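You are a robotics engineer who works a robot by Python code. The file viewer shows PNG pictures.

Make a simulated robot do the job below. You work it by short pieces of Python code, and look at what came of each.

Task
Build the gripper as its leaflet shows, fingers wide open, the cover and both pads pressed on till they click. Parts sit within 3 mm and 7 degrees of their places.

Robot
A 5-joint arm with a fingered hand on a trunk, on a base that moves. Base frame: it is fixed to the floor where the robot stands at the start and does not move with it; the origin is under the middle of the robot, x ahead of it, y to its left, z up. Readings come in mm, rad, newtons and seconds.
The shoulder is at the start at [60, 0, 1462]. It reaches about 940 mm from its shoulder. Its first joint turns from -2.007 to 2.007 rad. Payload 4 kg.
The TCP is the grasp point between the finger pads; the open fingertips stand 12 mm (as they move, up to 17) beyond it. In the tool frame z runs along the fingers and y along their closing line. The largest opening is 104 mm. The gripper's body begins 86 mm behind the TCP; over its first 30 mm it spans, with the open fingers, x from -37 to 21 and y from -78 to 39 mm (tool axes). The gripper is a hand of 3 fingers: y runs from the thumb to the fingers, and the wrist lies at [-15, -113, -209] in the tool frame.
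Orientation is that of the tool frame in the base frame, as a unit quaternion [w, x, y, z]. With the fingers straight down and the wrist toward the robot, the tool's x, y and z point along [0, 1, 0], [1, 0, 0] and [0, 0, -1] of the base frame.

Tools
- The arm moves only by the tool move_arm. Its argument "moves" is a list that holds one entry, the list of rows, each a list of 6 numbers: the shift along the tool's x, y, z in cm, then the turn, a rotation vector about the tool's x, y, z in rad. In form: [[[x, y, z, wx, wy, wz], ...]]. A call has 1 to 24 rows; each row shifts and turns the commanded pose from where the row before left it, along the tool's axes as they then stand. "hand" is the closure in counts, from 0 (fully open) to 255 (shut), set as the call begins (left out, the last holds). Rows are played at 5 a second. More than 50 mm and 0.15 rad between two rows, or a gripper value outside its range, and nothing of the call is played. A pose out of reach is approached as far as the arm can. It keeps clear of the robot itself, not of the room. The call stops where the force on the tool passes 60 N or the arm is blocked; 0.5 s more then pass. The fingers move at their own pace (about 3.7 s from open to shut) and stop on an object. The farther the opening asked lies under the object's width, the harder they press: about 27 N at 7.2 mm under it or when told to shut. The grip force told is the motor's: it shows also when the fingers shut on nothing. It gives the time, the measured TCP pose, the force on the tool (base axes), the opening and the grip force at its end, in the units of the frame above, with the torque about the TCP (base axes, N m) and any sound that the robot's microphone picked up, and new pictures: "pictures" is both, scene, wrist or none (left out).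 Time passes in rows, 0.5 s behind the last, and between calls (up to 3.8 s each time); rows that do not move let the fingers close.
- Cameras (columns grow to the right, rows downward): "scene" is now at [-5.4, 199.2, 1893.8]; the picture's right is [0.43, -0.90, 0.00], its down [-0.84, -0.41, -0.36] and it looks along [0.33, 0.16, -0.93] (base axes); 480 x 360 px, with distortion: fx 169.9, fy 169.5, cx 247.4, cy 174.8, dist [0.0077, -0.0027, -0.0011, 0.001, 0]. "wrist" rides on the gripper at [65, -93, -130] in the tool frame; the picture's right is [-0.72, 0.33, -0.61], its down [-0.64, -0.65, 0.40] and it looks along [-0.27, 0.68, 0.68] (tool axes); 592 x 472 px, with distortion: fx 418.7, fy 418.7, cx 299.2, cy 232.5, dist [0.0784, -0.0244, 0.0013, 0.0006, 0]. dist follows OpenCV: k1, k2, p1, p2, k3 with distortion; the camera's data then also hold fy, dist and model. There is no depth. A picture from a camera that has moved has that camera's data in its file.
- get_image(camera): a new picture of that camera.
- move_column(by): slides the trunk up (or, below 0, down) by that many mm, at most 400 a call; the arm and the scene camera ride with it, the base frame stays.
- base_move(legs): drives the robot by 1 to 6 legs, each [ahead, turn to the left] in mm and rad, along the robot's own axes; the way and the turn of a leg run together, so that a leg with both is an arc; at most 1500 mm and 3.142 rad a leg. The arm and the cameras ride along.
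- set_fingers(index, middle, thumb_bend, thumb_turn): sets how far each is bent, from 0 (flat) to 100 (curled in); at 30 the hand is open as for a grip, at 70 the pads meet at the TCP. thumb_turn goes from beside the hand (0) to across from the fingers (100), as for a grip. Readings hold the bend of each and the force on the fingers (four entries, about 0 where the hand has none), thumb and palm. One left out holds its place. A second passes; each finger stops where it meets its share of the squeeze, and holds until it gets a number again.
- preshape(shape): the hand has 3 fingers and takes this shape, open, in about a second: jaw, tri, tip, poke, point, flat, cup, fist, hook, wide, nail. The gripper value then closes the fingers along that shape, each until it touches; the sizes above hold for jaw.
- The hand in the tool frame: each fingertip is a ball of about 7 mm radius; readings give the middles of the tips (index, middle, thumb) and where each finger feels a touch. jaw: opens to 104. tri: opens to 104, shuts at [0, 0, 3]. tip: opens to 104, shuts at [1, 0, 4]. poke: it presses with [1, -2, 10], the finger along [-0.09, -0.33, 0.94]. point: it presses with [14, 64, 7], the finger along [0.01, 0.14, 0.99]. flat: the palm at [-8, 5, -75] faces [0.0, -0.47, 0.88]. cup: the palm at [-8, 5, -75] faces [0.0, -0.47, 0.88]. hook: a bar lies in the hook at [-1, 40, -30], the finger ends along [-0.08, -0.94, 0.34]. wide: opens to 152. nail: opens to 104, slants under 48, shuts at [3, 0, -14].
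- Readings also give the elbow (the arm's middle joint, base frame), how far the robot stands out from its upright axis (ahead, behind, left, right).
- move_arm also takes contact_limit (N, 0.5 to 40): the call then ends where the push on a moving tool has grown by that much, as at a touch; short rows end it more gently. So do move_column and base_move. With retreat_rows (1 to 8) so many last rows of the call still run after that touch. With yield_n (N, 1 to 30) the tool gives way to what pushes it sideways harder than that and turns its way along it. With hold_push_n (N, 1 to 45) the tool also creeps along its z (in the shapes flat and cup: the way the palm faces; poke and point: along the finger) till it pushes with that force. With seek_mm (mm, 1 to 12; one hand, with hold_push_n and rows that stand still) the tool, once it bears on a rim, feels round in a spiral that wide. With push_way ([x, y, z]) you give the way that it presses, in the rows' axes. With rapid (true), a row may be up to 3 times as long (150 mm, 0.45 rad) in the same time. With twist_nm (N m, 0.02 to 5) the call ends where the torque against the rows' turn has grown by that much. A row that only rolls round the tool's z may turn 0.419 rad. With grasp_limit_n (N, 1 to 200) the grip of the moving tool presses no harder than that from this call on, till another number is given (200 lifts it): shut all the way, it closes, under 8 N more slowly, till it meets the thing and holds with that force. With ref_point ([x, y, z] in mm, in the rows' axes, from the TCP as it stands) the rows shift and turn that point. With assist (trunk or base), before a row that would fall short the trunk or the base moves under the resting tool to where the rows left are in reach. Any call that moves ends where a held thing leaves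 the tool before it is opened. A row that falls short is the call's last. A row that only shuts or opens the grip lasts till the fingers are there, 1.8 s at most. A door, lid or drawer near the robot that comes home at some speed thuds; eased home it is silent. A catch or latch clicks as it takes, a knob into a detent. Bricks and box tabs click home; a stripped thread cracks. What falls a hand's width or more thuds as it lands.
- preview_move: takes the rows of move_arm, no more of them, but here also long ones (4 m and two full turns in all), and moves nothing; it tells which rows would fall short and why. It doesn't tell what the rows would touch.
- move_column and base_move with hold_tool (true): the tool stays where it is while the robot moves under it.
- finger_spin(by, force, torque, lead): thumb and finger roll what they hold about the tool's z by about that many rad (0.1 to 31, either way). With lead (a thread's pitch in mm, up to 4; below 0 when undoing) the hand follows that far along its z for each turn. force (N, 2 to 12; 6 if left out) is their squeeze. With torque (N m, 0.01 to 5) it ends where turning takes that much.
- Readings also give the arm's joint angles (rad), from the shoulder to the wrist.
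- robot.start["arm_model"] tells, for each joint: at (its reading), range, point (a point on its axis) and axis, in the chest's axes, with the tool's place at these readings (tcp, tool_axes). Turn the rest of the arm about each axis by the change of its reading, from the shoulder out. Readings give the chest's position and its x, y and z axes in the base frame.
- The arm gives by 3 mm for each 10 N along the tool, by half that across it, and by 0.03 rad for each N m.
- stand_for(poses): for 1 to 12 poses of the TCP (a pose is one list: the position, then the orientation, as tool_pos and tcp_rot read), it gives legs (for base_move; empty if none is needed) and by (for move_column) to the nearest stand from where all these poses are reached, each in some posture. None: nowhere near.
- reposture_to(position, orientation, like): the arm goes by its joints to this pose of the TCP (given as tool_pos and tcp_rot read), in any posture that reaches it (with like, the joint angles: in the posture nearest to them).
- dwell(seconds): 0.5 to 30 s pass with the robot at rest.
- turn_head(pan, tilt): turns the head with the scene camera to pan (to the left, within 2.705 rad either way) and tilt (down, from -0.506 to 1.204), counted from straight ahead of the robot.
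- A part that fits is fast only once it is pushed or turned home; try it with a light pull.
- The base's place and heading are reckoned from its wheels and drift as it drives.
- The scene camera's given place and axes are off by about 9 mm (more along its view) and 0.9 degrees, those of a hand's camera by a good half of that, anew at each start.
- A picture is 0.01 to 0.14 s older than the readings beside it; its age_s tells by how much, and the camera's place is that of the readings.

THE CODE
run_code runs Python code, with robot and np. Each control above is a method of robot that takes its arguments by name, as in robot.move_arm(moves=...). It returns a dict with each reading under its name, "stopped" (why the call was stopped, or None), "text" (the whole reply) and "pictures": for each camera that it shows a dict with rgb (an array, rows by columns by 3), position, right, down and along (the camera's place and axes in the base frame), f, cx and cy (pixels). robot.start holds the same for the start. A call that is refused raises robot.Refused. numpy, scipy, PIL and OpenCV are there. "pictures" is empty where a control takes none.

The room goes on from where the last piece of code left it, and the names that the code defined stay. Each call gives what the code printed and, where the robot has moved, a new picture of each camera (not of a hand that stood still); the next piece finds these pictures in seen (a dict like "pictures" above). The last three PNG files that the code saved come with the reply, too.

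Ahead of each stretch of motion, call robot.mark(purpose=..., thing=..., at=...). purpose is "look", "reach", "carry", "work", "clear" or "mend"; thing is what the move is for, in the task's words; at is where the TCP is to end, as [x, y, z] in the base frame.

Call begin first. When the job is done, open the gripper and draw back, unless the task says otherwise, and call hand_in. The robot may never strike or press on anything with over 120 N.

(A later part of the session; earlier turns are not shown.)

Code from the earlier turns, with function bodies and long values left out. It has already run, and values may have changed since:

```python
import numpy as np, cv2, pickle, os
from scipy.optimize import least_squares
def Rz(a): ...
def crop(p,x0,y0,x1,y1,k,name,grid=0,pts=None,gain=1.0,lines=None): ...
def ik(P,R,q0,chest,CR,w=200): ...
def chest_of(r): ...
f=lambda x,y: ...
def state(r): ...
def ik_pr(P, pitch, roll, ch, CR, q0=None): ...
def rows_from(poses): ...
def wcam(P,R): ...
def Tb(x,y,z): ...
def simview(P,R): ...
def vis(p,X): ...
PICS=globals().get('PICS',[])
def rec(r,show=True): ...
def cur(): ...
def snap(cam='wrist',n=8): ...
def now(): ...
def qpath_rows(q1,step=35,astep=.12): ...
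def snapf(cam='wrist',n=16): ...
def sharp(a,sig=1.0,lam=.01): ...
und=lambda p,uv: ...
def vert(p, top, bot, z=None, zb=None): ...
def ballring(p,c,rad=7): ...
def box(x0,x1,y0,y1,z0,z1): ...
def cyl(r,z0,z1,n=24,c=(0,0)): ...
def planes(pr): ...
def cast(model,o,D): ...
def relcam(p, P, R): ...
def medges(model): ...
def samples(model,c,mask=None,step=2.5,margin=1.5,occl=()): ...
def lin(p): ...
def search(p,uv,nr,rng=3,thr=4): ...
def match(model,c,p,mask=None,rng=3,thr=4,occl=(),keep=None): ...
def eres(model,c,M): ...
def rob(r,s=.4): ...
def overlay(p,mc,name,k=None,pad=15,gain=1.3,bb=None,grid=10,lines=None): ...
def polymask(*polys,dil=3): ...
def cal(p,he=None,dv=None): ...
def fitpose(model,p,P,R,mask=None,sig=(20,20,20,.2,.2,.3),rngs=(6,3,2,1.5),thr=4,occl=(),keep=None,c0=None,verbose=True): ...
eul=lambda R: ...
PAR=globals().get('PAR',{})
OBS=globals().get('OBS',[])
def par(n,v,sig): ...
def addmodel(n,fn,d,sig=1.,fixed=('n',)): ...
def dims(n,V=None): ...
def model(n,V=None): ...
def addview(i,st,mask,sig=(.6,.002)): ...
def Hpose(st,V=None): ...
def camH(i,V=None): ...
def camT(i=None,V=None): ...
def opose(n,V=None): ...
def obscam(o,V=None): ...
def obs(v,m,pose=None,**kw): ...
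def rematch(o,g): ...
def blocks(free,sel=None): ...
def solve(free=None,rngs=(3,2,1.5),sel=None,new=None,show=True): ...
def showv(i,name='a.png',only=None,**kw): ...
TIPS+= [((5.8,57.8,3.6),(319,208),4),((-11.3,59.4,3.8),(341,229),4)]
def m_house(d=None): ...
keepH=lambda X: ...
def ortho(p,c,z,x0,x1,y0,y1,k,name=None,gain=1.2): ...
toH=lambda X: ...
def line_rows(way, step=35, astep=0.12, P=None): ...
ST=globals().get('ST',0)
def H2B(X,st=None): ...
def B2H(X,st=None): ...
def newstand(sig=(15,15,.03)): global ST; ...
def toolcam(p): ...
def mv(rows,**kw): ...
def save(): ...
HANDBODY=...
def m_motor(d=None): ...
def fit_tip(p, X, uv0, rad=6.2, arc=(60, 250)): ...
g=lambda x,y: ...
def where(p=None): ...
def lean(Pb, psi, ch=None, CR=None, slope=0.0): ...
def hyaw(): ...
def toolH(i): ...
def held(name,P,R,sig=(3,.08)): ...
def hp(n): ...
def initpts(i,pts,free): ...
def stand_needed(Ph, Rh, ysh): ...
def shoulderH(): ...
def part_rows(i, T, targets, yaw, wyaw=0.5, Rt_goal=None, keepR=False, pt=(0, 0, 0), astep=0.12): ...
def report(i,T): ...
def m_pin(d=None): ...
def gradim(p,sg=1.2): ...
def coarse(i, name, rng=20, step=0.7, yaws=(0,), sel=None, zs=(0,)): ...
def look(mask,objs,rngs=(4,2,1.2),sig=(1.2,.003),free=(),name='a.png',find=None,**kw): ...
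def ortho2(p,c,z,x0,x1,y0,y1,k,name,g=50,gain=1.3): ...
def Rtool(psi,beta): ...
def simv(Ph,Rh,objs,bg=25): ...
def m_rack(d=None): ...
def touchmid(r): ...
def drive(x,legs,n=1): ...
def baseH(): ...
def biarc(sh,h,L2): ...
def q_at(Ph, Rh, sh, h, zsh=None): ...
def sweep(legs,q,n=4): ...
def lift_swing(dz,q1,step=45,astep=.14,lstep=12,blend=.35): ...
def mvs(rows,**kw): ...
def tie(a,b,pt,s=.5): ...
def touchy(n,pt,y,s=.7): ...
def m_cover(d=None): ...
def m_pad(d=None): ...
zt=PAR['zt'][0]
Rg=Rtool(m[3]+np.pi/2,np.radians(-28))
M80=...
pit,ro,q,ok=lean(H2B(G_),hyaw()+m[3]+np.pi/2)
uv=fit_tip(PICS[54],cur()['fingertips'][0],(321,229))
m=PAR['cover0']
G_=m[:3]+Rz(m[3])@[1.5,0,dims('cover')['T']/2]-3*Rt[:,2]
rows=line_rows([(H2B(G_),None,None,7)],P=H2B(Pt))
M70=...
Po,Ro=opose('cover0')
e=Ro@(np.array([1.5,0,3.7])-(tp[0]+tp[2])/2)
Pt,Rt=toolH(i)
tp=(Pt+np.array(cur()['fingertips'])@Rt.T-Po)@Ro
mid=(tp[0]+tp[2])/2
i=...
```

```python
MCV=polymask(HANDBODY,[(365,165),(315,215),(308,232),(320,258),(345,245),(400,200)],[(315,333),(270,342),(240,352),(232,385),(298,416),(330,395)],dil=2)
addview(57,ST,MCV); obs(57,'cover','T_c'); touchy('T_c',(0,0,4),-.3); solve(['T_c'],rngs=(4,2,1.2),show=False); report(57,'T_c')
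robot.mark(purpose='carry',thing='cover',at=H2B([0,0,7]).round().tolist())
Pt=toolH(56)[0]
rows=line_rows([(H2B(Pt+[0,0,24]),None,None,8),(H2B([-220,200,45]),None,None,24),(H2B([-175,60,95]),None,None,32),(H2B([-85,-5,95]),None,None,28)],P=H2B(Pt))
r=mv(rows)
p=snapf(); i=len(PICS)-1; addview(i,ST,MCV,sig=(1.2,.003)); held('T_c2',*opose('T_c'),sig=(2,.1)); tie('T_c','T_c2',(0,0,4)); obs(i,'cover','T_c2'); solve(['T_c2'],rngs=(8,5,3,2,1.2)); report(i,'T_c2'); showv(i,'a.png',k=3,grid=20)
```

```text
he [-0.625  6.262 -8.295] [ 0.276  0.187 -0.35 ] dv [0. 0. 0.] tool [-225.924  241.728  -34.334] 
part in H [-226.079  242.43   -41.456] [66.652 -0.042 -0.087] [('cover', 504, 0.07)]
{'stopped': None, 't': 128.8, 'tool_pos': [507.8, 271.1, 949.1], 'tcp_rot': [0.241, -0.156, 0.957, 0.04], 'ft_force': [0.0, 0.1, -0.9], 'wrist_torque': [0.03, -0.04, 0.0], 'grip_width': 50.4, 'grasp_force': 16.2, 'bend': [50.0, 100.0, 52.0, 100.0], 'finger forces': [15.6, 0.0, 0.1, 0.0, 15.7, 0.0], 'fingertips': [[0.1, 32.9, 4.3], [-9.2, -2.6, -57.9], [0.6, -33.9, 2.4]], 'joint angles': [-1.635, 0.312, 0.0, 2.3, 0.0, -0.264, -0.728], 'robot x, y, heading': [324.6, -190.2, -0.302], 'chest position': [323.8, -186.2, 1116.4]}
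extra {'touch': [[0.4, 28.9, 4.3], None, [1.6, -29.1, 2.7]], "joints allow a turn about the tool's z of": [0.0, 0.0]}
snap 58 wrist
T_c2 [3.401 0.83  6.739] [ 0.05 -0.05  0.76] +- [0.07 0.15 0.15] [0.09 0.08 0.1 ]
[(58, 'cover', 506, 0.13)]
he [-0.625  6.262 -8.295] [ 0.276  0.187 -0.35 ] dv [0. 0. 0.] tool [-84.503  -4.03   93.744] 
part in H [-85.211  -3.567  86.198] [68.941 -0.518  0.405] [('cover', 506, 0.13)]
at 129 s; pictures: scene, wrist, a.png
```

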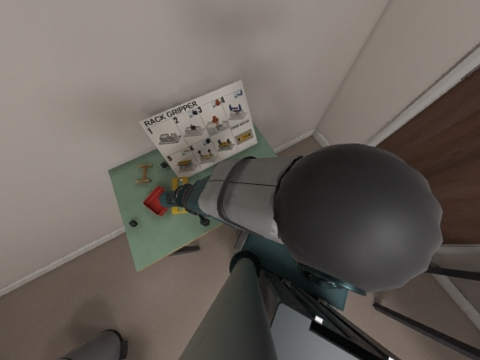

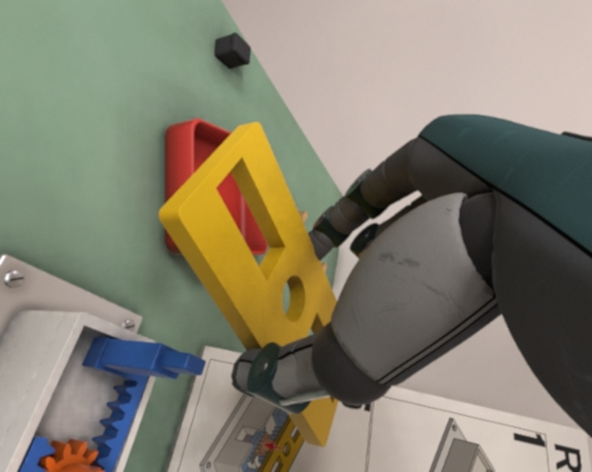

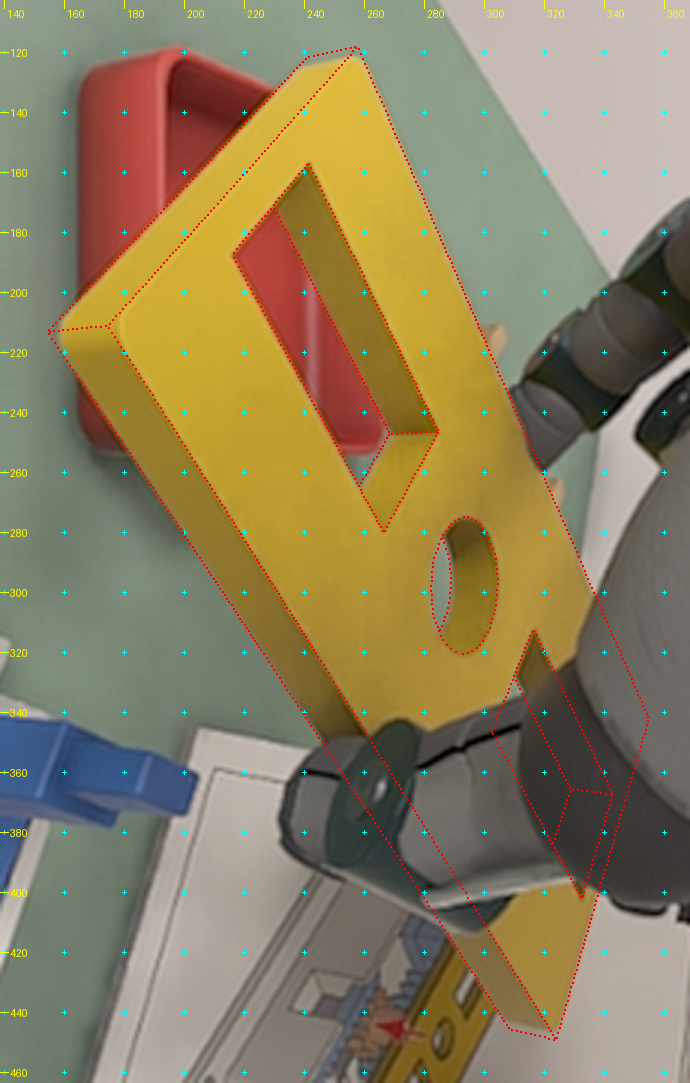

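```python
def arc_to(sh,guess):
    x0=baseH()
    def f(v): e=drive(x0,[v])[-1]; return e[:2]+60*np.array([np.cos(e[2]),np.sin(e[2])])-sh
    s=least_squares(f,guess,x_scale=[100,.2]); legs=[[round(float(s.x[0]),1),round(float(s.x[1]),4)]]; print(legs,s.fun); return legs
Po,Ro=opose('T_c2'); Rg=Ro.T; Pg=np.array([0,0.5,0])-Rg@Po
need=stand_needed(Pg,Rg,-492); print(need); legs=arc_to(need[0],[-540,-1]); sweep(legs,now()[2],6)
end=drive(baseH(),legs,12); assert np.min(np.hypot(end[:,0]+340,end[:,1]+106))>350
r=rec(robot.base_move(legs=legs)); newstand((20,20,.03))
p=snapf(); i=len(PICS)-1; where(p); crop(p,0,0,592,472,2,'a.png',grid=40,gain=1.3); print(shoulderH())
```

```text
(array([-313.426, -492.   ]), np.float64(58.6684934691667), np.float64(443.4828851962051), np.float64(200.6714210600123))
[[-548.1, -1.0637]] [0. 0.]
base [ 155. -436.] 34.0 tcp [-84.  -3.  95.]
base [  75. -480.] 23.0 tcp [-84. -11.  95.]
base [ -12. -508.] 13.0 tcp [-85. -19.  95.]
base [-102. -521.] 3.0 tcp [-88. -27.  95.]
base [-193. -518.] -7.0 tcp [-92. -34.  95.]
base [-282. -499.] -17.0 tcp [-98. -40.  95.]
base [-367. -464.] -27.0 tcp [-104.  -45.   95.]
pic 59 scene
{'stopped': None, 't': 132.5, 'tool_pos': [462.5, 256.2, 949.2], 'tcp_rot': [0.228, 0.348, 0.905, -0.087], 'ft_force': [-0.2, 0.1, -1.0], 'wrist_torque': [-0.01, 0.0, 0.04], 'grip_width': 50.4, 'grasp_force': 16.0, 'bend': [50.0, 100.0, 52.0, 100.0], 'finger forces': [15.6, 0.0, 0.1, 0.0, 15.7, 0.1], 'fingertips': [[0.1, 32.9, 4.3], [-9.2, -2.6, -57.9], [-0.7, -34.8, 2.9]], 'joint angles': [-1.634, 0.311, 0.0, 2.299, 0.0, -0.258, -0.73], 'robot x, y, heading': [-26.9, 196.7, -1.36], 'chest position': [-27.3, 193.1, 1115.9]}
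extra {'touch': [[-0.3, 28.9, 3.7], None, [-0.8, -28.5, 3.0]], 'cut short': 'leg 1'}
snap 60 wrist
tool H [-100.568  -49.406   94.368] [ 98.825  -0.07  -28.254] | by cam [-100.433  -49.007   93.84 ] [ 98.821   0.066 -28.216]
(array([-307.255, -496.477,  261.068]), np.float64(-27.04787650134813))
at 133 s; pictures: scene, wrist, a.png
```

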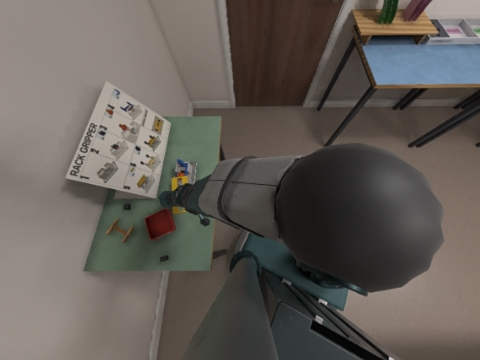

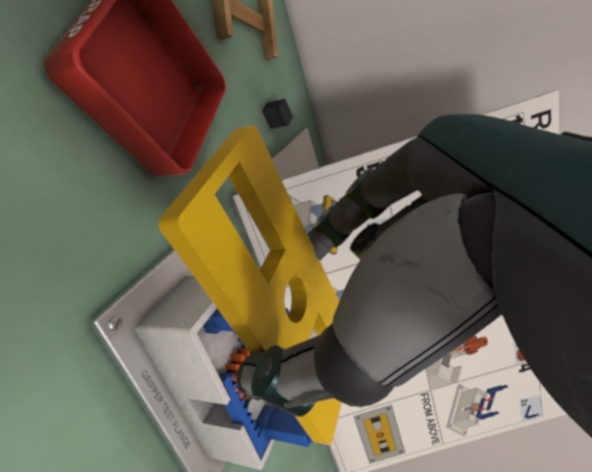

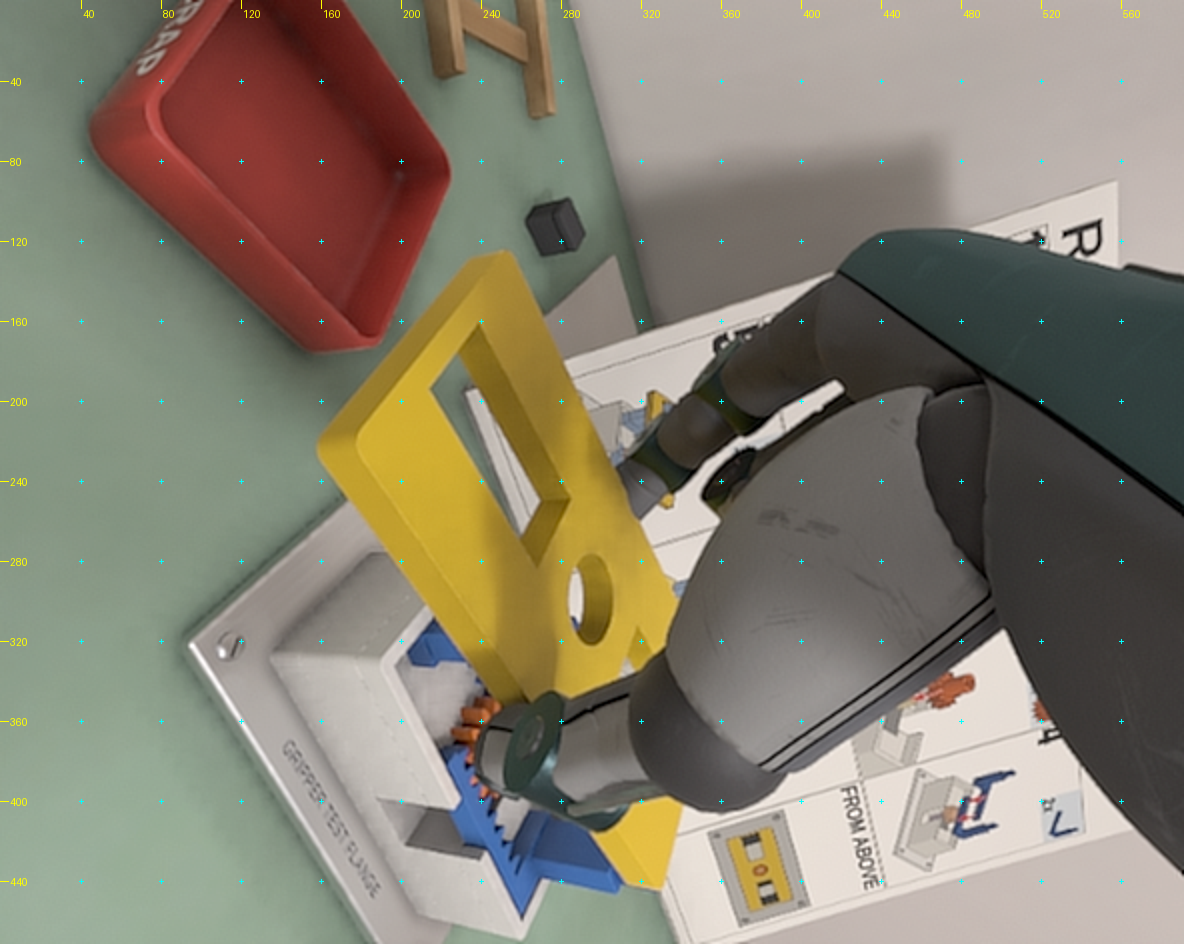

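```python
addview(60,ST,MCV,sig=(1.2,.003)); held('T_c3',*opose('T_c2'),sig=(2,.1)); tie('T_c2','T_c3',(0,0,4),.7); touchy('T_c2',(0,0,4),-.1); touchy('T_c3',(0,0,4),.1)
ASM=[('house',None),('rack','rackLH'),('rack','rackRH2'),('pin','pinH3')]; objs=[('cover','T_c3')]+ASM
for m_,n_ in objs: obs(60,m_,n_,occl=[o for o in objs if o!=(m_,n_)],**(dict(keep=keepH) if m_=='house' else {}))
solve(['T_c3'],rngs=(6,4,2,1.2))
pb=PAR['padB0']; initpts(60,[('inFL',(198,327)),('inFR',(260,459.5)),((pb[0],pb[1],zt+22),(283,111))],['st9','dv60']); obs(60,'pad','padB0')
solve(['st9','dv60'],rngs=(3,2,1.2)); report(60,'T_c3'); print(shoulderH())
rows=part_rows(60,'T_c3',[((-15,-7,70),28),((0.2,0.4,53),10)],0.002,wyaw=2)
r=mv(rows)
held('T_c4',*opose('T_c3'),sig=(2,.1)); tie('T_c3','T_c4',(0,0,4),.7); touchy('T_c4',(0,0,4),touchmid(r)[1])
i=look(MCV,[('cover','T_c4')]+ASM,free=['T_c4'],find=4,k=3); report(i,'T_c4')
```

```text
T_c3 [2.211 0.811 6.965] [-0.01 -0.76 -1.83] +- [0.07 0.15 0.17] [0.11 0.08 0.11]
[(60, 'cover', 497, 0.19)]
init res [[-1.8, 1.0], [0.6, -1.3], [1.9, 0.3]]
st9 [570.053 200.858] -50.96 +- [1.26 1.45] 0.19
dv60 [-0.025  0.033  0.295] [ 0.11 -0.09  0.03] +- [1.2  1.2  0.56] [0.06 0.09 0.17]
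[(60, 'house', 193, 0.24), (60, 'rack', 13, 0.34), (60, 'rack', 115, 0.18), (60, 'pin', 19, 0.31), (60, 'pad', 39, 0.21)]
he [-0.625  6.262 -8.295] [ 0.276  0.187 -0.35 ] dv [-0.025  0.033  0.295] tool [-110.74   -48.024   94.371] 
part in H [-109.54   -47.005   87.189] [10.025 -1.292 -0.347] [('cover', 497, 0.19), ('house', 193, 0.24), ('rack', 13, 0.34), ('rack', 115, 0.18), ('pin', 19, 0.31), ('pad', 39, 0.21)]
(array([-316.711, -496.081,  261.068]), np.float64(-26.95813030106305))
part will stand at [0.203 0.329 0.202] tool [-0.951 -0.468 60.209]
{'stopped': None, 't': 134.4, 'tool_pos': [569.6, 201.7, 914.7], 'tcp_rot': [0.208, 0.428, 0.874, -0.096], 'ft_force': [0.2, 0.6, -0.5], 'wrist_torque': [-0.01, 0.0, 0.01], 'grip_width': 50.4, 'grasp_force': 16.3, 'bend': [50.0, 100.0, 52.0, 100.0], 'finger forces': [15.7, 0.1, 0.1, 0.0, 15.7, 0.0], 'fingertips': [[0.1, 32.9, 4.3], [-9.2, -2.6, -57.9], [0.2, -34.3, 2.4]], 'joint angles': [-1.492, 0.579, 0.0, 1.967, 0.0, -0.188, -0.684], 'robot x, y, heading': [-26.9, 196.7, -1.36], 'chest position': [-27.4, 193.0, 1116.0]}
extra {'touch': [[-0.3, 28.7, 4.1], None, [0.3, -28.9, 3.0]], "joints allow a turn about the tool's z of": [0.0, 0.0]}
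snap 61 wrist
tool H [-0.94   0.178 59.868] [ 88.92   -0.587 -26.487] | by cam [-2.685 -0.371 60.37 ] [ 88.947  -0.663 -26.479]
coarse dv61 [9330.32   -0.     -0.      0.      0.  ]
he [-0.625  6.262 -8.295] [ 0.276  0.187 -0.35 ] dv [ 0.661 -0.145 -0.867] tool [-2.546  0.194 59.153] 
part in H [-2.346  0.85  51.78 ] [-1.077  1.033  0.521] [('cover', 506, 0.18), ('house', 411, 0.17), ('rack', 102, 0.32), ('rack', 141, 0.24), ('pin', 152, 0.24)]
at 134 s; pictures: scene, wrist, a.png
```

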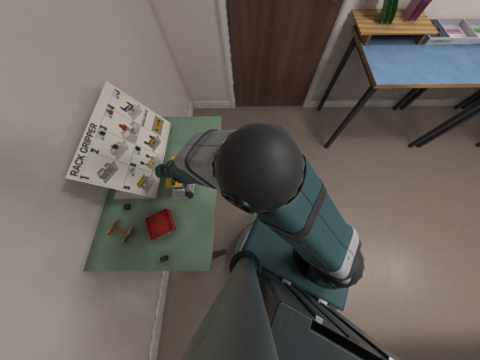

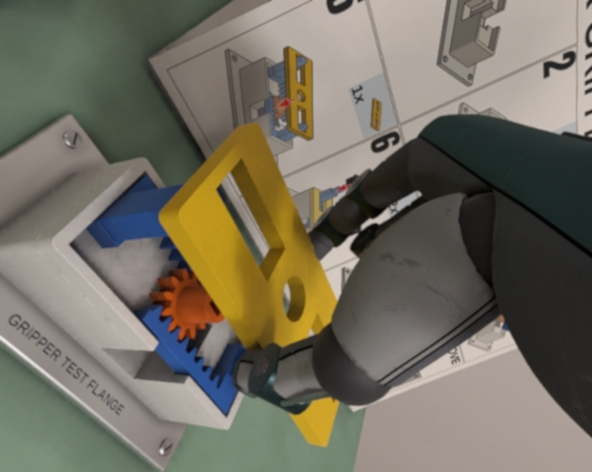

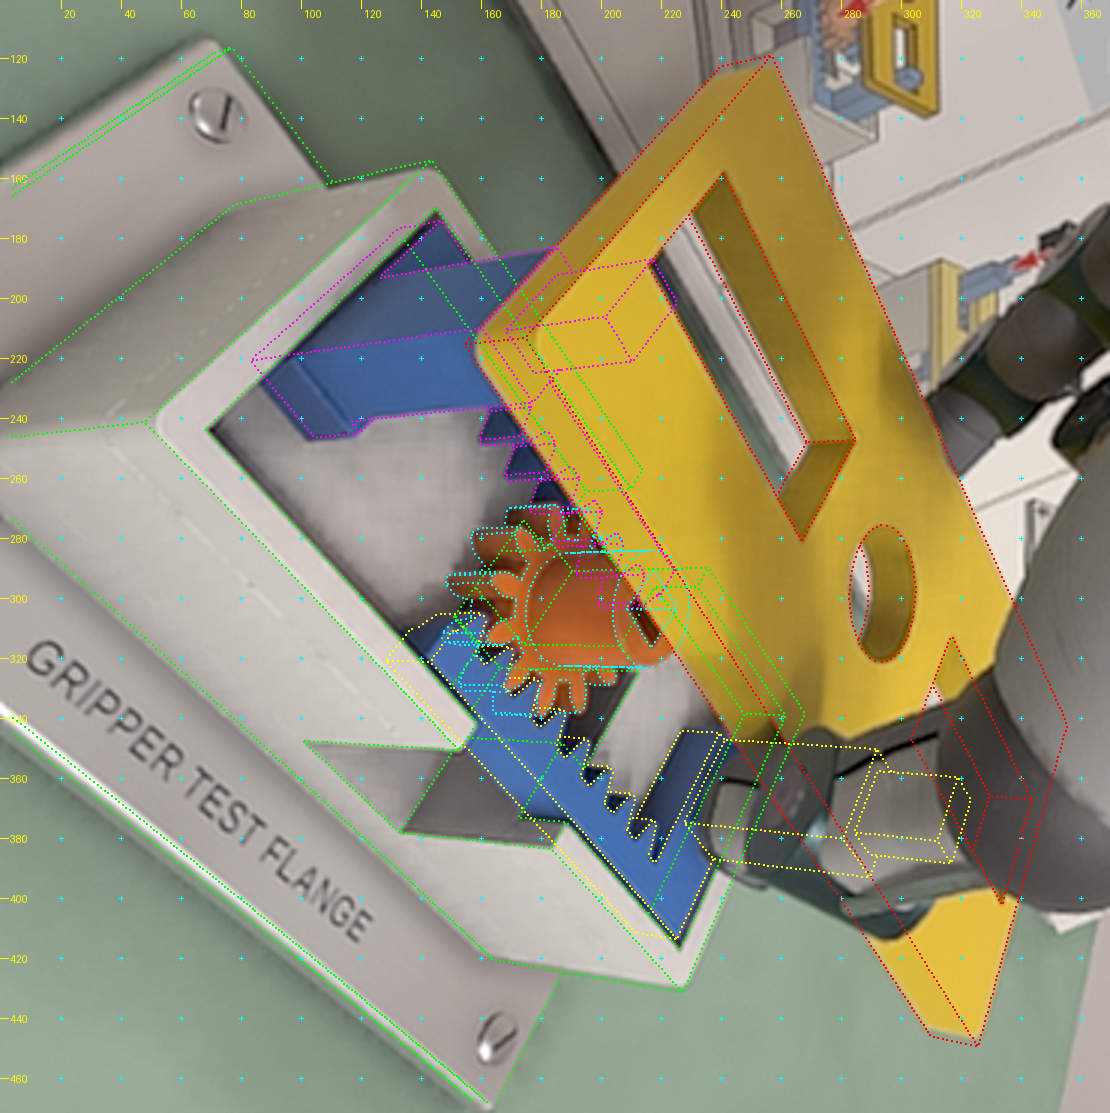

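```python
def resolve(n): solve(rngs=(1.5,),new=OBS[-n:],show=False)
resolve(12); report(61,'T_c4'); print(PAR['rackLH'],PAR['rackRH2'],PAR['pinH3'],{k:round(v,2) for k,v in dims('cover').items()})
rows=part_rows(61,'T_c4',[((0.2,0.5,50.5),2),((0.2,0.5,36),4)],0.002,wyaw=2.5)
r=mv(rows,contact_limit=2.5)
held('T_c5',*opose('T_c4'),sig=(2,.1)); tie('T_c4','T_c5',(0,0,4),.7); touchy('T_c5',(0,0,4),touchmid(r)[1])
i=look(MCV,[('cover','T_c5')]+ASM,free=['T_c5'],find=4,k=3); report(i,'T_c5')
```

```text
he [-0.704  6.338 -8.473] [ 0.284  0.2   -0.36 ] dv [ 0.285 -0.19  -0.844] tool [-2.408  0.444 58.999] 
part in H [-2.497  0.733 51.913] [-1.054  1.052  0.534] [('cover', 509, 0.16), ('house', 417, 0.16), ('rack', 113, 0.24), ('rack', 142, 0.18), ('pin', 156, 0.23)]
[-54.852   0.545 -10.245  -0.024] [55.403  0.803 -9.962  3.139] [  0.156   0.017 -10.223  -0.094] {'L': 68.44, 'W': 29.28, 'T': 7.9, 's0': 20.32, 's1': 63.19, 'sw': 9.69, 'r': 9.72}
part will stand at [ 0.102 -0.073 -0.045] tool [ 0.156  0.285 43.089]
{'stopped': None, 't': 136.1, 'tool_pos': [570.4, 200.0, 898.9], 'tcp_rot': [0.218, 0.417, 0.877, -0.103], 'ft_force': [0.6, 0.2, -0.1], 'wrist_torque': [0.01, -0.06, -0.03], 'grip_width': 50.4, 'grasp_force': 16.2, 'bend': [50.0, 100.0, 52.0, 100.0], 'finger forces': [15.6, 0.1, 0.0, 0.0, 15.7, 0.1], 'fingertips': [[0.1, 32.9, 4.3], [-9.2, -2.6, -57.9], [0.2, -34.3, 2.4]], 'joint angles': [-1.491, 0.616, 0.0, 1.962, 0.0, -0.225, -0.719], 'robot x, y, heading': [-26.9, 196.7, -1.36], 'chest position': [-27.4, 193.0, 1115.9]}
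extra {'touch': [[0.2, 28.8, 3.8], None, [-0.7, -29.0, 3.3]], "joints allow a turn about the tool's z of": [0.0, 0.0]}
snap 62 wrist
tool H [ 1.054  0.479 43.867] [ 90.183  -0.066 -27.887] | by cam [ 0.738  0.33  43.747] [ 90.104   0.025 -27.752]
coarse dv62 [7543.43    0.8    -0.8     0.      0.  ]
he [-0.704  6.338 -8.473] [ 0.284  0.2   -0.36 ] dv [-0.244 -0.666  1.011] tool [ 0.858  0.011 44.772] 
part in H [ 0.908  0.18  37.688] [ 0.088 -0.28  -0.155] [('cover', 474, 0.18), ('house', 420, 0.18), ('rack', 103, 0.21), ('rack', 111, 0.25), ('pin', 71, 0.17)]
at 136 s; pictures: scene, wrist, a.png
```

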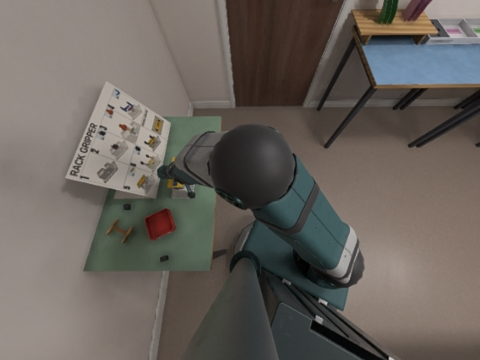

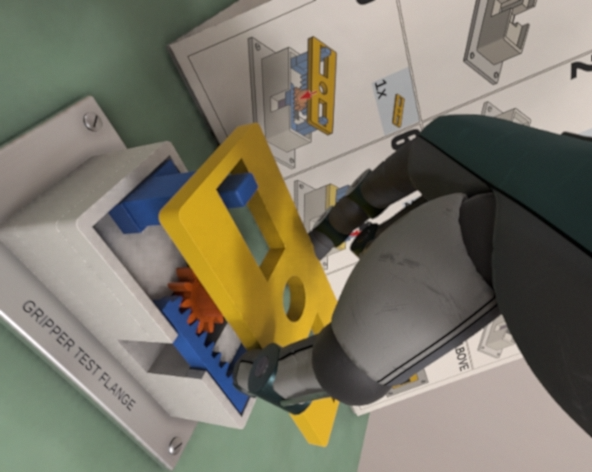

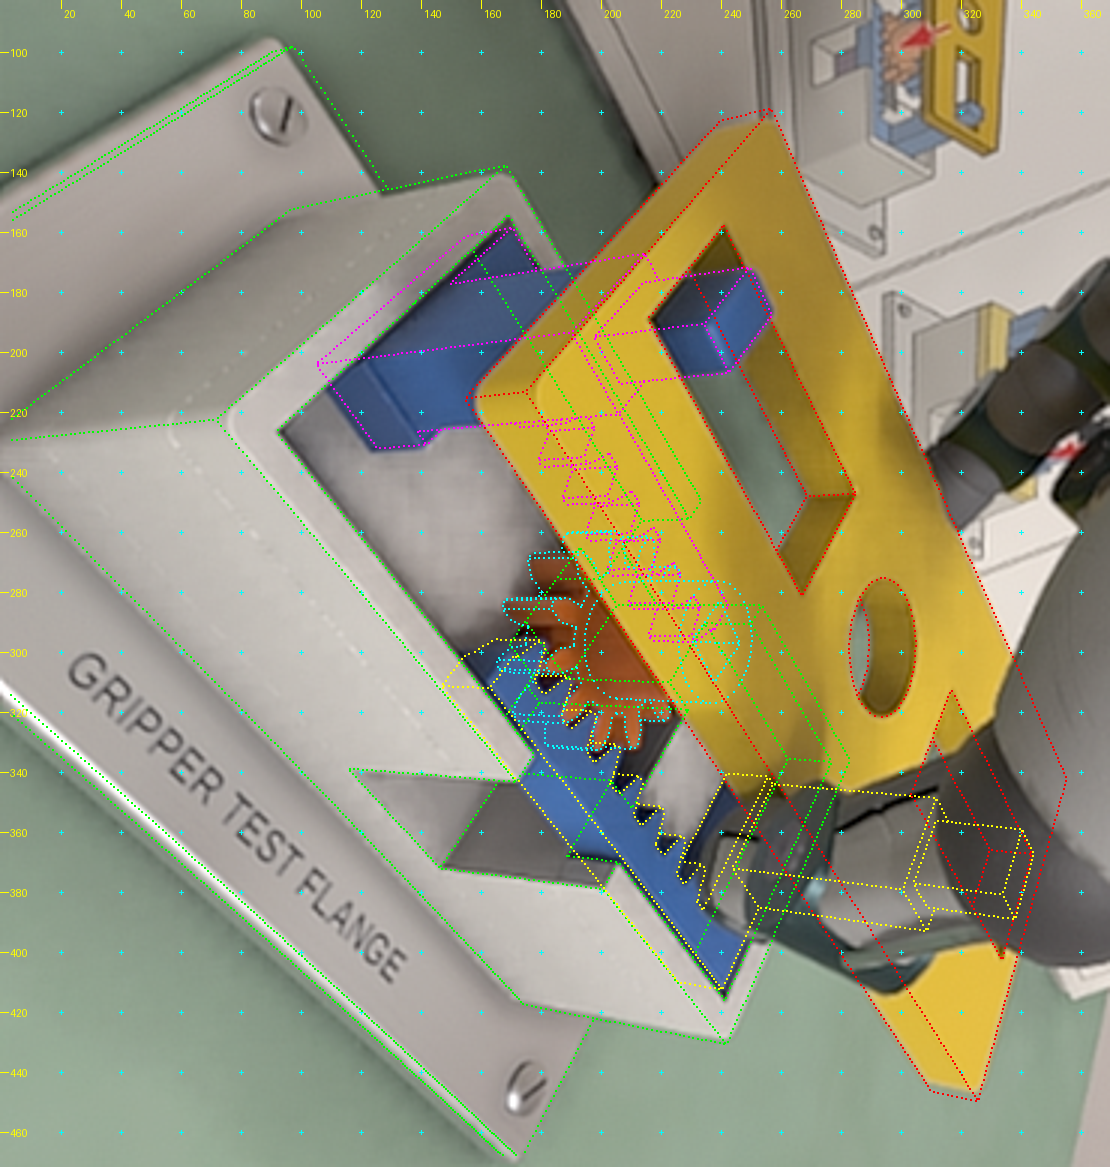

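```python
rows=part_rows(62,'T_c5',[((0.2,0.5,35),1.5),((0.2,0.5,30),1.7),((0.2,0.25,20),3.4)],0.002,keepR=True)
r=mv(rows,contact_limit=2.5)
held('T_c6',*opose('T_c5'),sig=(2,.1)); tie('T_c5','T_c6',(0,0,4),.7); touchy('T_c6',(0,0,4),touchmid(r)[1])
i=look(MCV,[('cover','T_c6')]+ASM,free=['T_c6'],find=4,k=3); report(i,'T_c6')
```

```text
part will stand at [ 0.151 -0.28  -0.155] tool [ 0.15   0.081 27.084]
{'stopped': None, 't': 138.0, 'tool_pos': [570.4, 200.8, 882.6], 'tcp_rot': [0.218, 0.416, 0.877, -0.102], 'ft_force': [-0.2, -0.8, 0.6], 'wrist_torque': [0.0, 0.02, -0.03], 'grip_width': 50.4, 'grasp_force': 15.8, 'bend': [50.0, 100.0, 52.0, 100.0], 'finger forces': [15.6, 0.0, 0.1, 0.1, 15.7, 0.1], 'fingertips': [[0.1, 32.9, 4.3], [-9.2, -2.6, -57.9], [0.2, -34.3, 2.4]], 'joint angles': [-1.492, 0.656, 0.0, 1.958, 0.0, -0.262, -0.717], 'robot x, y, heading': [-26.9, 196.7, -1.36], 'chest position': [-27.2, 193.1, 1116.0]}
extra {'touch': [[0.9, 28.5, 3.0], None, [-0.5, -28.7, 3.3]], "joints allow a turn about the tool's z of": [0.0, 0.0]}
snap 63 wrist
tool H [ 0.432  0.983 27.567] [ 90.309  -0.141 -27.852] | by cam [-0.17   0.627 28.228] [ 90.335  -0.085 -27.753]
coarse dv63 [7453.36   -1.6    -0.      0.      0.  ]
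he [-0.704  6.338 -8.473] [ 0.284  0.2   -0.36 ] dv [-0.523  0.429 -0.87 ] tool [-0.434  0.082 27.411] 
part in H [-0.489  0.178 20.396] [-0.049 -0.191 -0.045] [('cover', 446, 0.17), ('house', 427, 0.19), ('rack', 135, 0.24), ('rack', 53, 0.38), ('pin', 7, 0.44)]
at 138 s; pictures: scene, wrist, a.png
```

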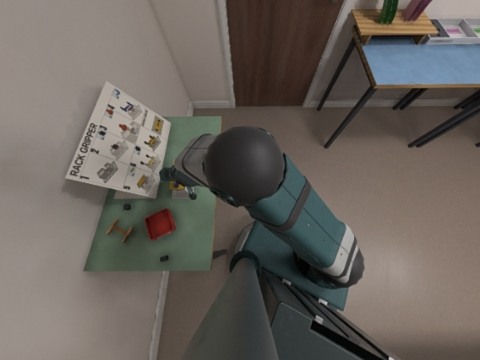

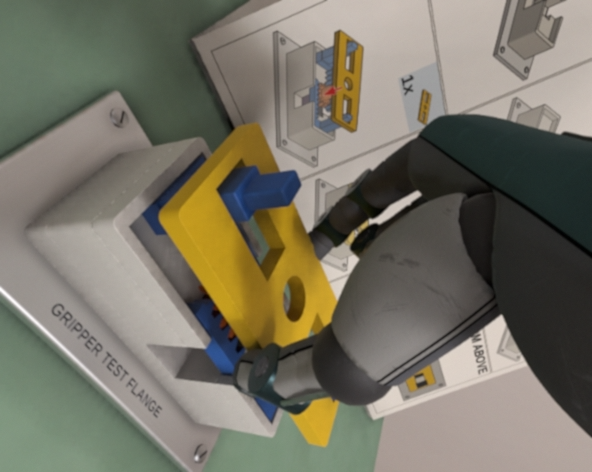

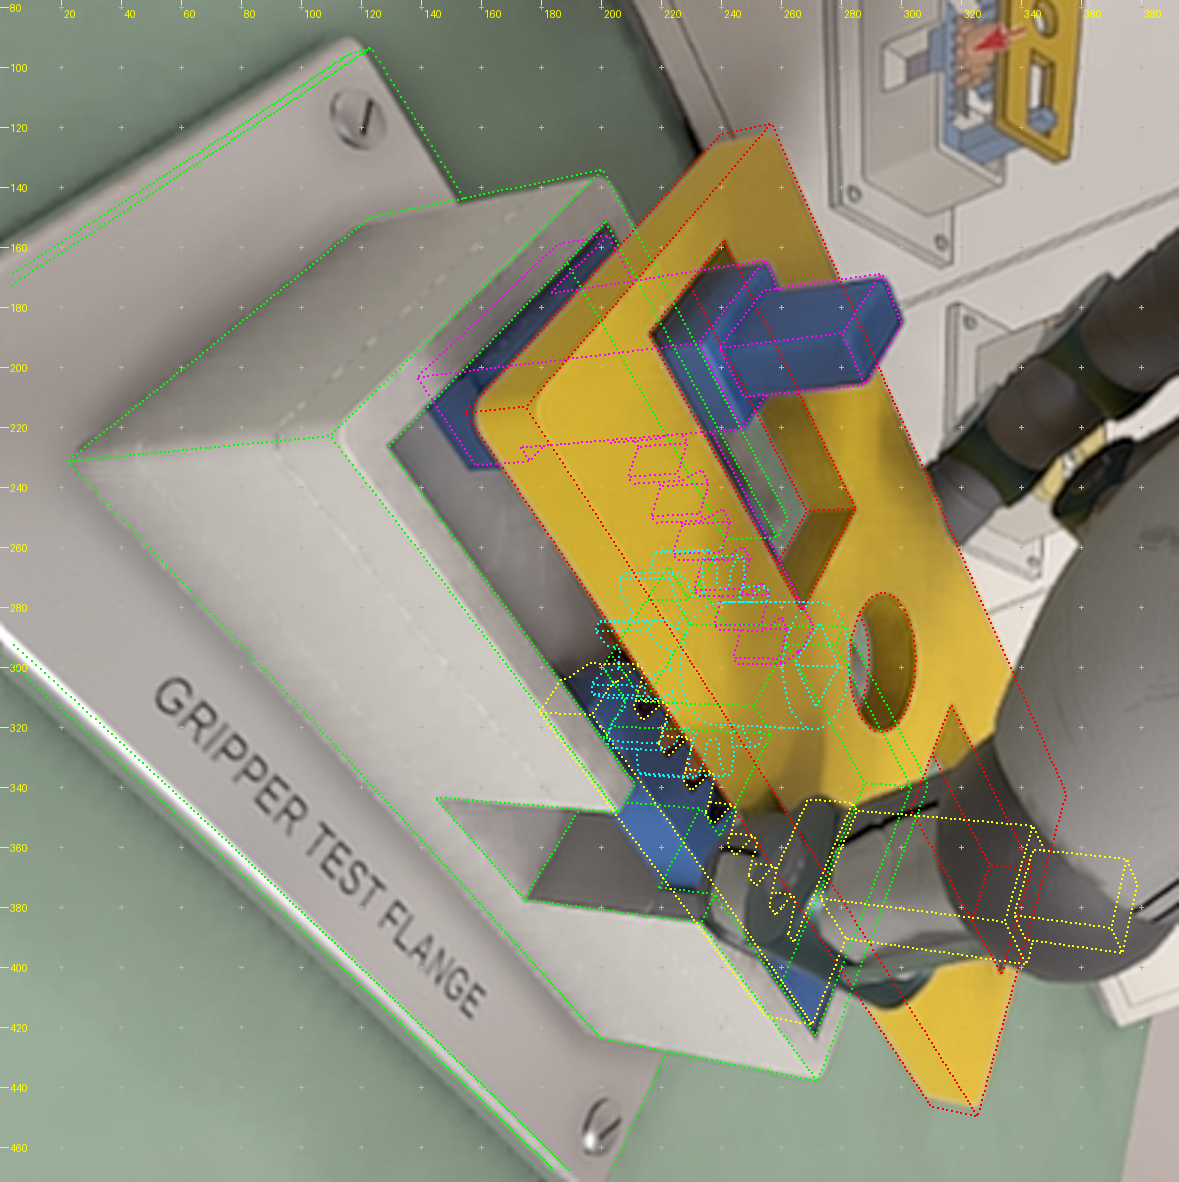

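```python
rows=part_rows(63,'T_c6',[((0.1,0.1,18.7),1),((0.1,0.1,14),1.6),((0.1,0.1,5),3),((0.1,0.1,-1),1.5)],0.0,keepR=True)
r=mv(rows,contact_limit=3); print(r['text'])
held('T_c7',*opose('T_c6'),sig=(2,.1)); tie('T_c6','T_c7',(0,0,4),.7)
i=look(MCV,[('cover','T_c7')]+ASM,free=['T_c7'],find=4,k=3); report(i,'T_c7')
```

```text
part will stand at [-0.102 -0.191 -0.045] tool [0.155 0.005 6.016]
{'stopped': "stopped in row 12: the force on the tool changed by as much as was asked; the commanded pose now lies on the row's line, as far along as the tool got", 't': 141.2, 'tool_pos': [571.2, 199.9, 862.7], 'tcp_rot': [0.218, 0.417, 0.877, -0.103], 'ft_force': [-0.2, 0.2, 1.2], 'wrist_torque': [-0.01, -0.01, 0.0], 'grip_width': 50.3, 'grasp_force': 16.6, 'bend': [50.0, 100.0, 53.0, 100.0], 'finger forces': [15.6, 0.1, 0.0, 0.0, 15.7, 0.0], 'fingertips': [[-0.2, 31.7, 3.8], [-9.2, -2.6, -57.9], [0.2, -34.3, 2.4]], 'joint angles': [-1.491, 0.707, 0.0, 1.946, 0.0, -0.298, -0.719], 'robot x, y, heading': [-26.9, 196.8, -1.36], 'chest position': [-27.4, 193.0, 1115.9]}
extra {'touch': [[0.2, 29.4, 3.9], None, [0.0, -29.0, 2.6]], "joints allow a turn about the tool's z of": [0.0, 0.0], 'stopped in row 12': "the force on the tool changed by as much as was asked; the commanded pose now lies on the row's line, as far along as the tool got"}
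t: 141.2
tool_pos: [571.2, 199.9, 862.7]
tcp_rot: [0.218, 0.417, 0.877, -0.103]
ft_force: [-0.2, 0.2, 1.2]
wrist_torque: [-0.01, -0.01, 0.0]
grip_width: 50.3
grasp_force: 16.6
shape: tip
bend: [50.0, 100.0, 53.0, 100.0]
finger forces: [15.6, 0.1, 0.0, 0.0, 15.7, 0.0]
fingertips: [[-0.2, 31.7, 3.8], [-9.2, -2.6, -57.9], [0.2, -34.3, 2.4]]
touch: [[0.2, 29.4, 3.9], -, [0.0, -29.0, 2.6]]
joint angles: [-1.491, 0.707, 0.0, 1.946, 0.0, -0.298, -0.719]
elbow: [231.8, 164.9, 1349.8]
joints allow a turn about the tool's z of: [0.0, 0.0]
trunk travel left (down, up): [-629.0, 361.0]
robot x, y, heading: [-26.9, 196.8, -1.36]
stands out: [286.0, 286.0, 630.0, 326.0]
chest position: [-27.4, 193.0, 1115.9]
chest axes: [[0.21, -0.9777, 0.0001], [0.9777, 0.21, -0.0001], [0.0001, 0.0001, 1.0]]
head pan, tilt: [0.45, 1.201]
stopped in row 12: the force on the tool changed by as much as was asked; the commanded pose now lies on the row's line, as far along as the tool got
snap 64 wrist
tool H [1.634 1.038 7.667] [ 90.183  -0.066 -27.887] | by cam [0.821 0.132 6.866] [ 90.302  -0.074 -27.828]
coarse dv64 [6319.76    0.8    -0.      0.      0.  ]
he [-0.704  6.338 -8.473] [ 0.284  0.2   -0.36 ] dv [-0.964 -0.009  0.786] tool [-0.036 -0.159  7.859] 
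part in H [-0.2   -0.516  1.368] [ 0.322 -0.109 -0.209] [('cover', 403, 0.15), ('house', 129, 0.25), ('rack', 143, 0.19), ('rack', 32, 0.91), ('pin', 86, 0.29)]
at 141 s; pictures: scene, wrist, a.png
```

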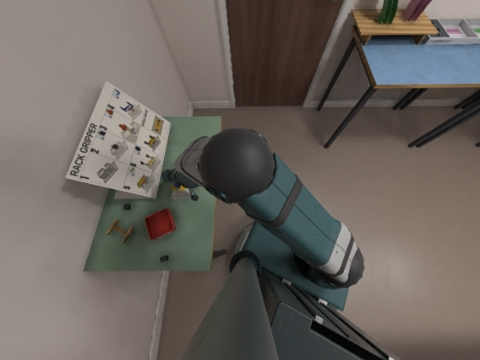

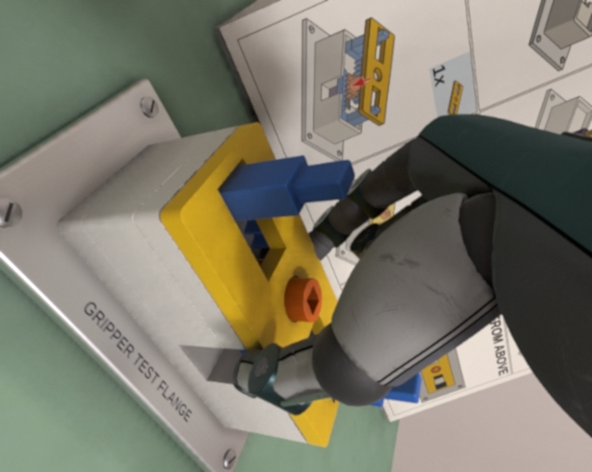

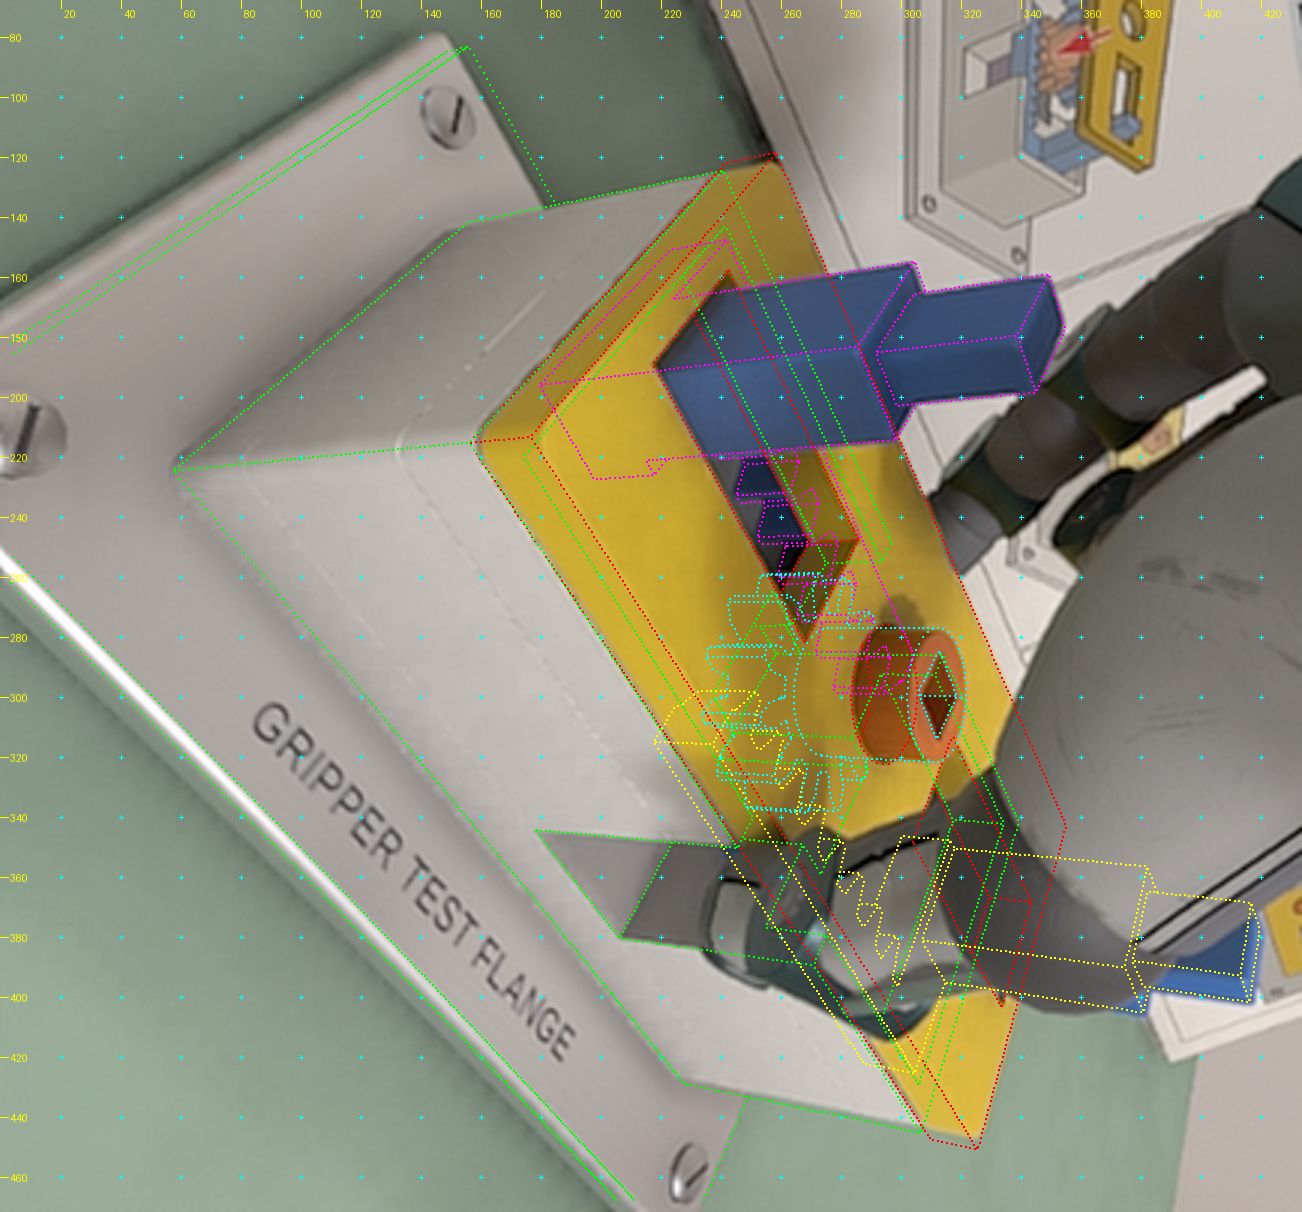

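```python
Pt=toolH(64)[0]
robot.mark(purpose='work',thing='cover',at=H2B(Pt-[0,0,2]).round().tolist())
rows=line_rows([(H2B(Pt+[0,.2,-7]),None,None,.7)],P=H2B(Pt))
r=mv(rows,contact_limit=14,grasp_limit_n=24); print(r['text'])
held('T_c8',*opose('T_c7'),sig=(2,.1))
i=look(MCV,[('cover','T_c8')]+ASM,free=['T_c8'],find=4,k=3); report(i,'T_c8')
```

```text
{'stopped': None, 't': 143.5, 'tool_pos': [570.5, 199.6, 860.5], 'tcp_rot': [0.218, 0.417, 0.876, -0.102], 'ft_force': [-1.0, 2.3, 11.7], 'wrist_torque': [-0.01, 0.02, -0.07], 'grip_width': 48.6, 'grasp_force': 24.0, 'bend': [50.0, 100.0, 53.0, 100.0], 'finger forces': [23.6, 0.0, 0.0, 0.0, 23.2, 0.0], 'fingertips': [[0.4, 31.8, 3.9], [-9.2, -2.6, -57.9], [0.2, -34.3, 2.4]], 'joint angles': [-1.489, 0.714, 0.0, 1.944, 0.0, -0.309, -0.719], 'robot x, y, heading': [-26.9, 196.8, -1.36], 'chest position': [-28.7, 193.9, 1116.3]}
extra {'touch': [[1.5, 29.1, 4.0], None, [-0.1, -28.7, 2.5]], "joints allow a turn about the tool's z of": [0.0, 0.0], 'heard': 'snap'}
t: 143.5
tool_pos: [570.5, 199.6, 860.5]
tcp_rot: [0.218, 0.417, 0.876, -0.102]
ft_force: [-1.0, 2.3, 11.7]
wrist_torque: [-0.01, 0.02, -0.07]
grip_width: 48.6
grasp_force: 24.0
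shape: tip
bend: [50.0, 100.0, 53.0, 100.0]
finger forces: [23.6, 0.0, 0.0, 0.0, 23.2, 0.0]
fingertips: [[0.4, 31.8, 3.9], [-9.2, -2.6, -57.9], [0.2, -34.3, 2.4]]
touch: [[1.5, 29.1, 4.0], -, [-0.1, -28.7, 2.5]]
joint angles: [-1.489, 0.714, 0.0, 1.944, 0.0, -0.309, -0.719]
elbow: [233.1, 166.6, 1346.4]
joints allow a turn about the tool's z of: [0.0, 0.0]
trunk travel left (down, up): [-629.0, 361.0]
robot x, y, heading: [-26.9, 196.8, -1.36]
stands out: [286.0, 286.0, 630.0, 326.0]
chest position: [-28.7, 193.9, 1116.3]
chest axes: [[0.2101, -0.9777, 0.0004], [0.9777, 0.2101, 0.0008], [-0.0009, 0.0002, 1.0]]
head pan, tilt: [0.45, 1.201]
heard: snap
snap 65 wrist
tool H [1.427 0.306 5.467] [ 90.161  -0.178 -27.865] | by cam [1.809 1.07  5.412] [ 90.149  -0.301 -27.914]
coarse dv65 [6303.22   -0.8    -0.      0.      0.  ]
he [-0.704  6.338 -8.473] [ 0.284  0.2   -0.36 ] dv [-2.015 -0.061  0.48 ] tool [ 0.153 -0.005  5.936] 
part in H [ 0.273  0.58  -0.267] [ 0.704 -0.294 -0.542] [('cover', 309, 0.15), ('house', 138, 0.25), ('rack', 134, 0.22), ('rack', 41, 0.2), ('pin', 86, 0.35)]
at 144 s; pictures: scene, wrist, a.png
```

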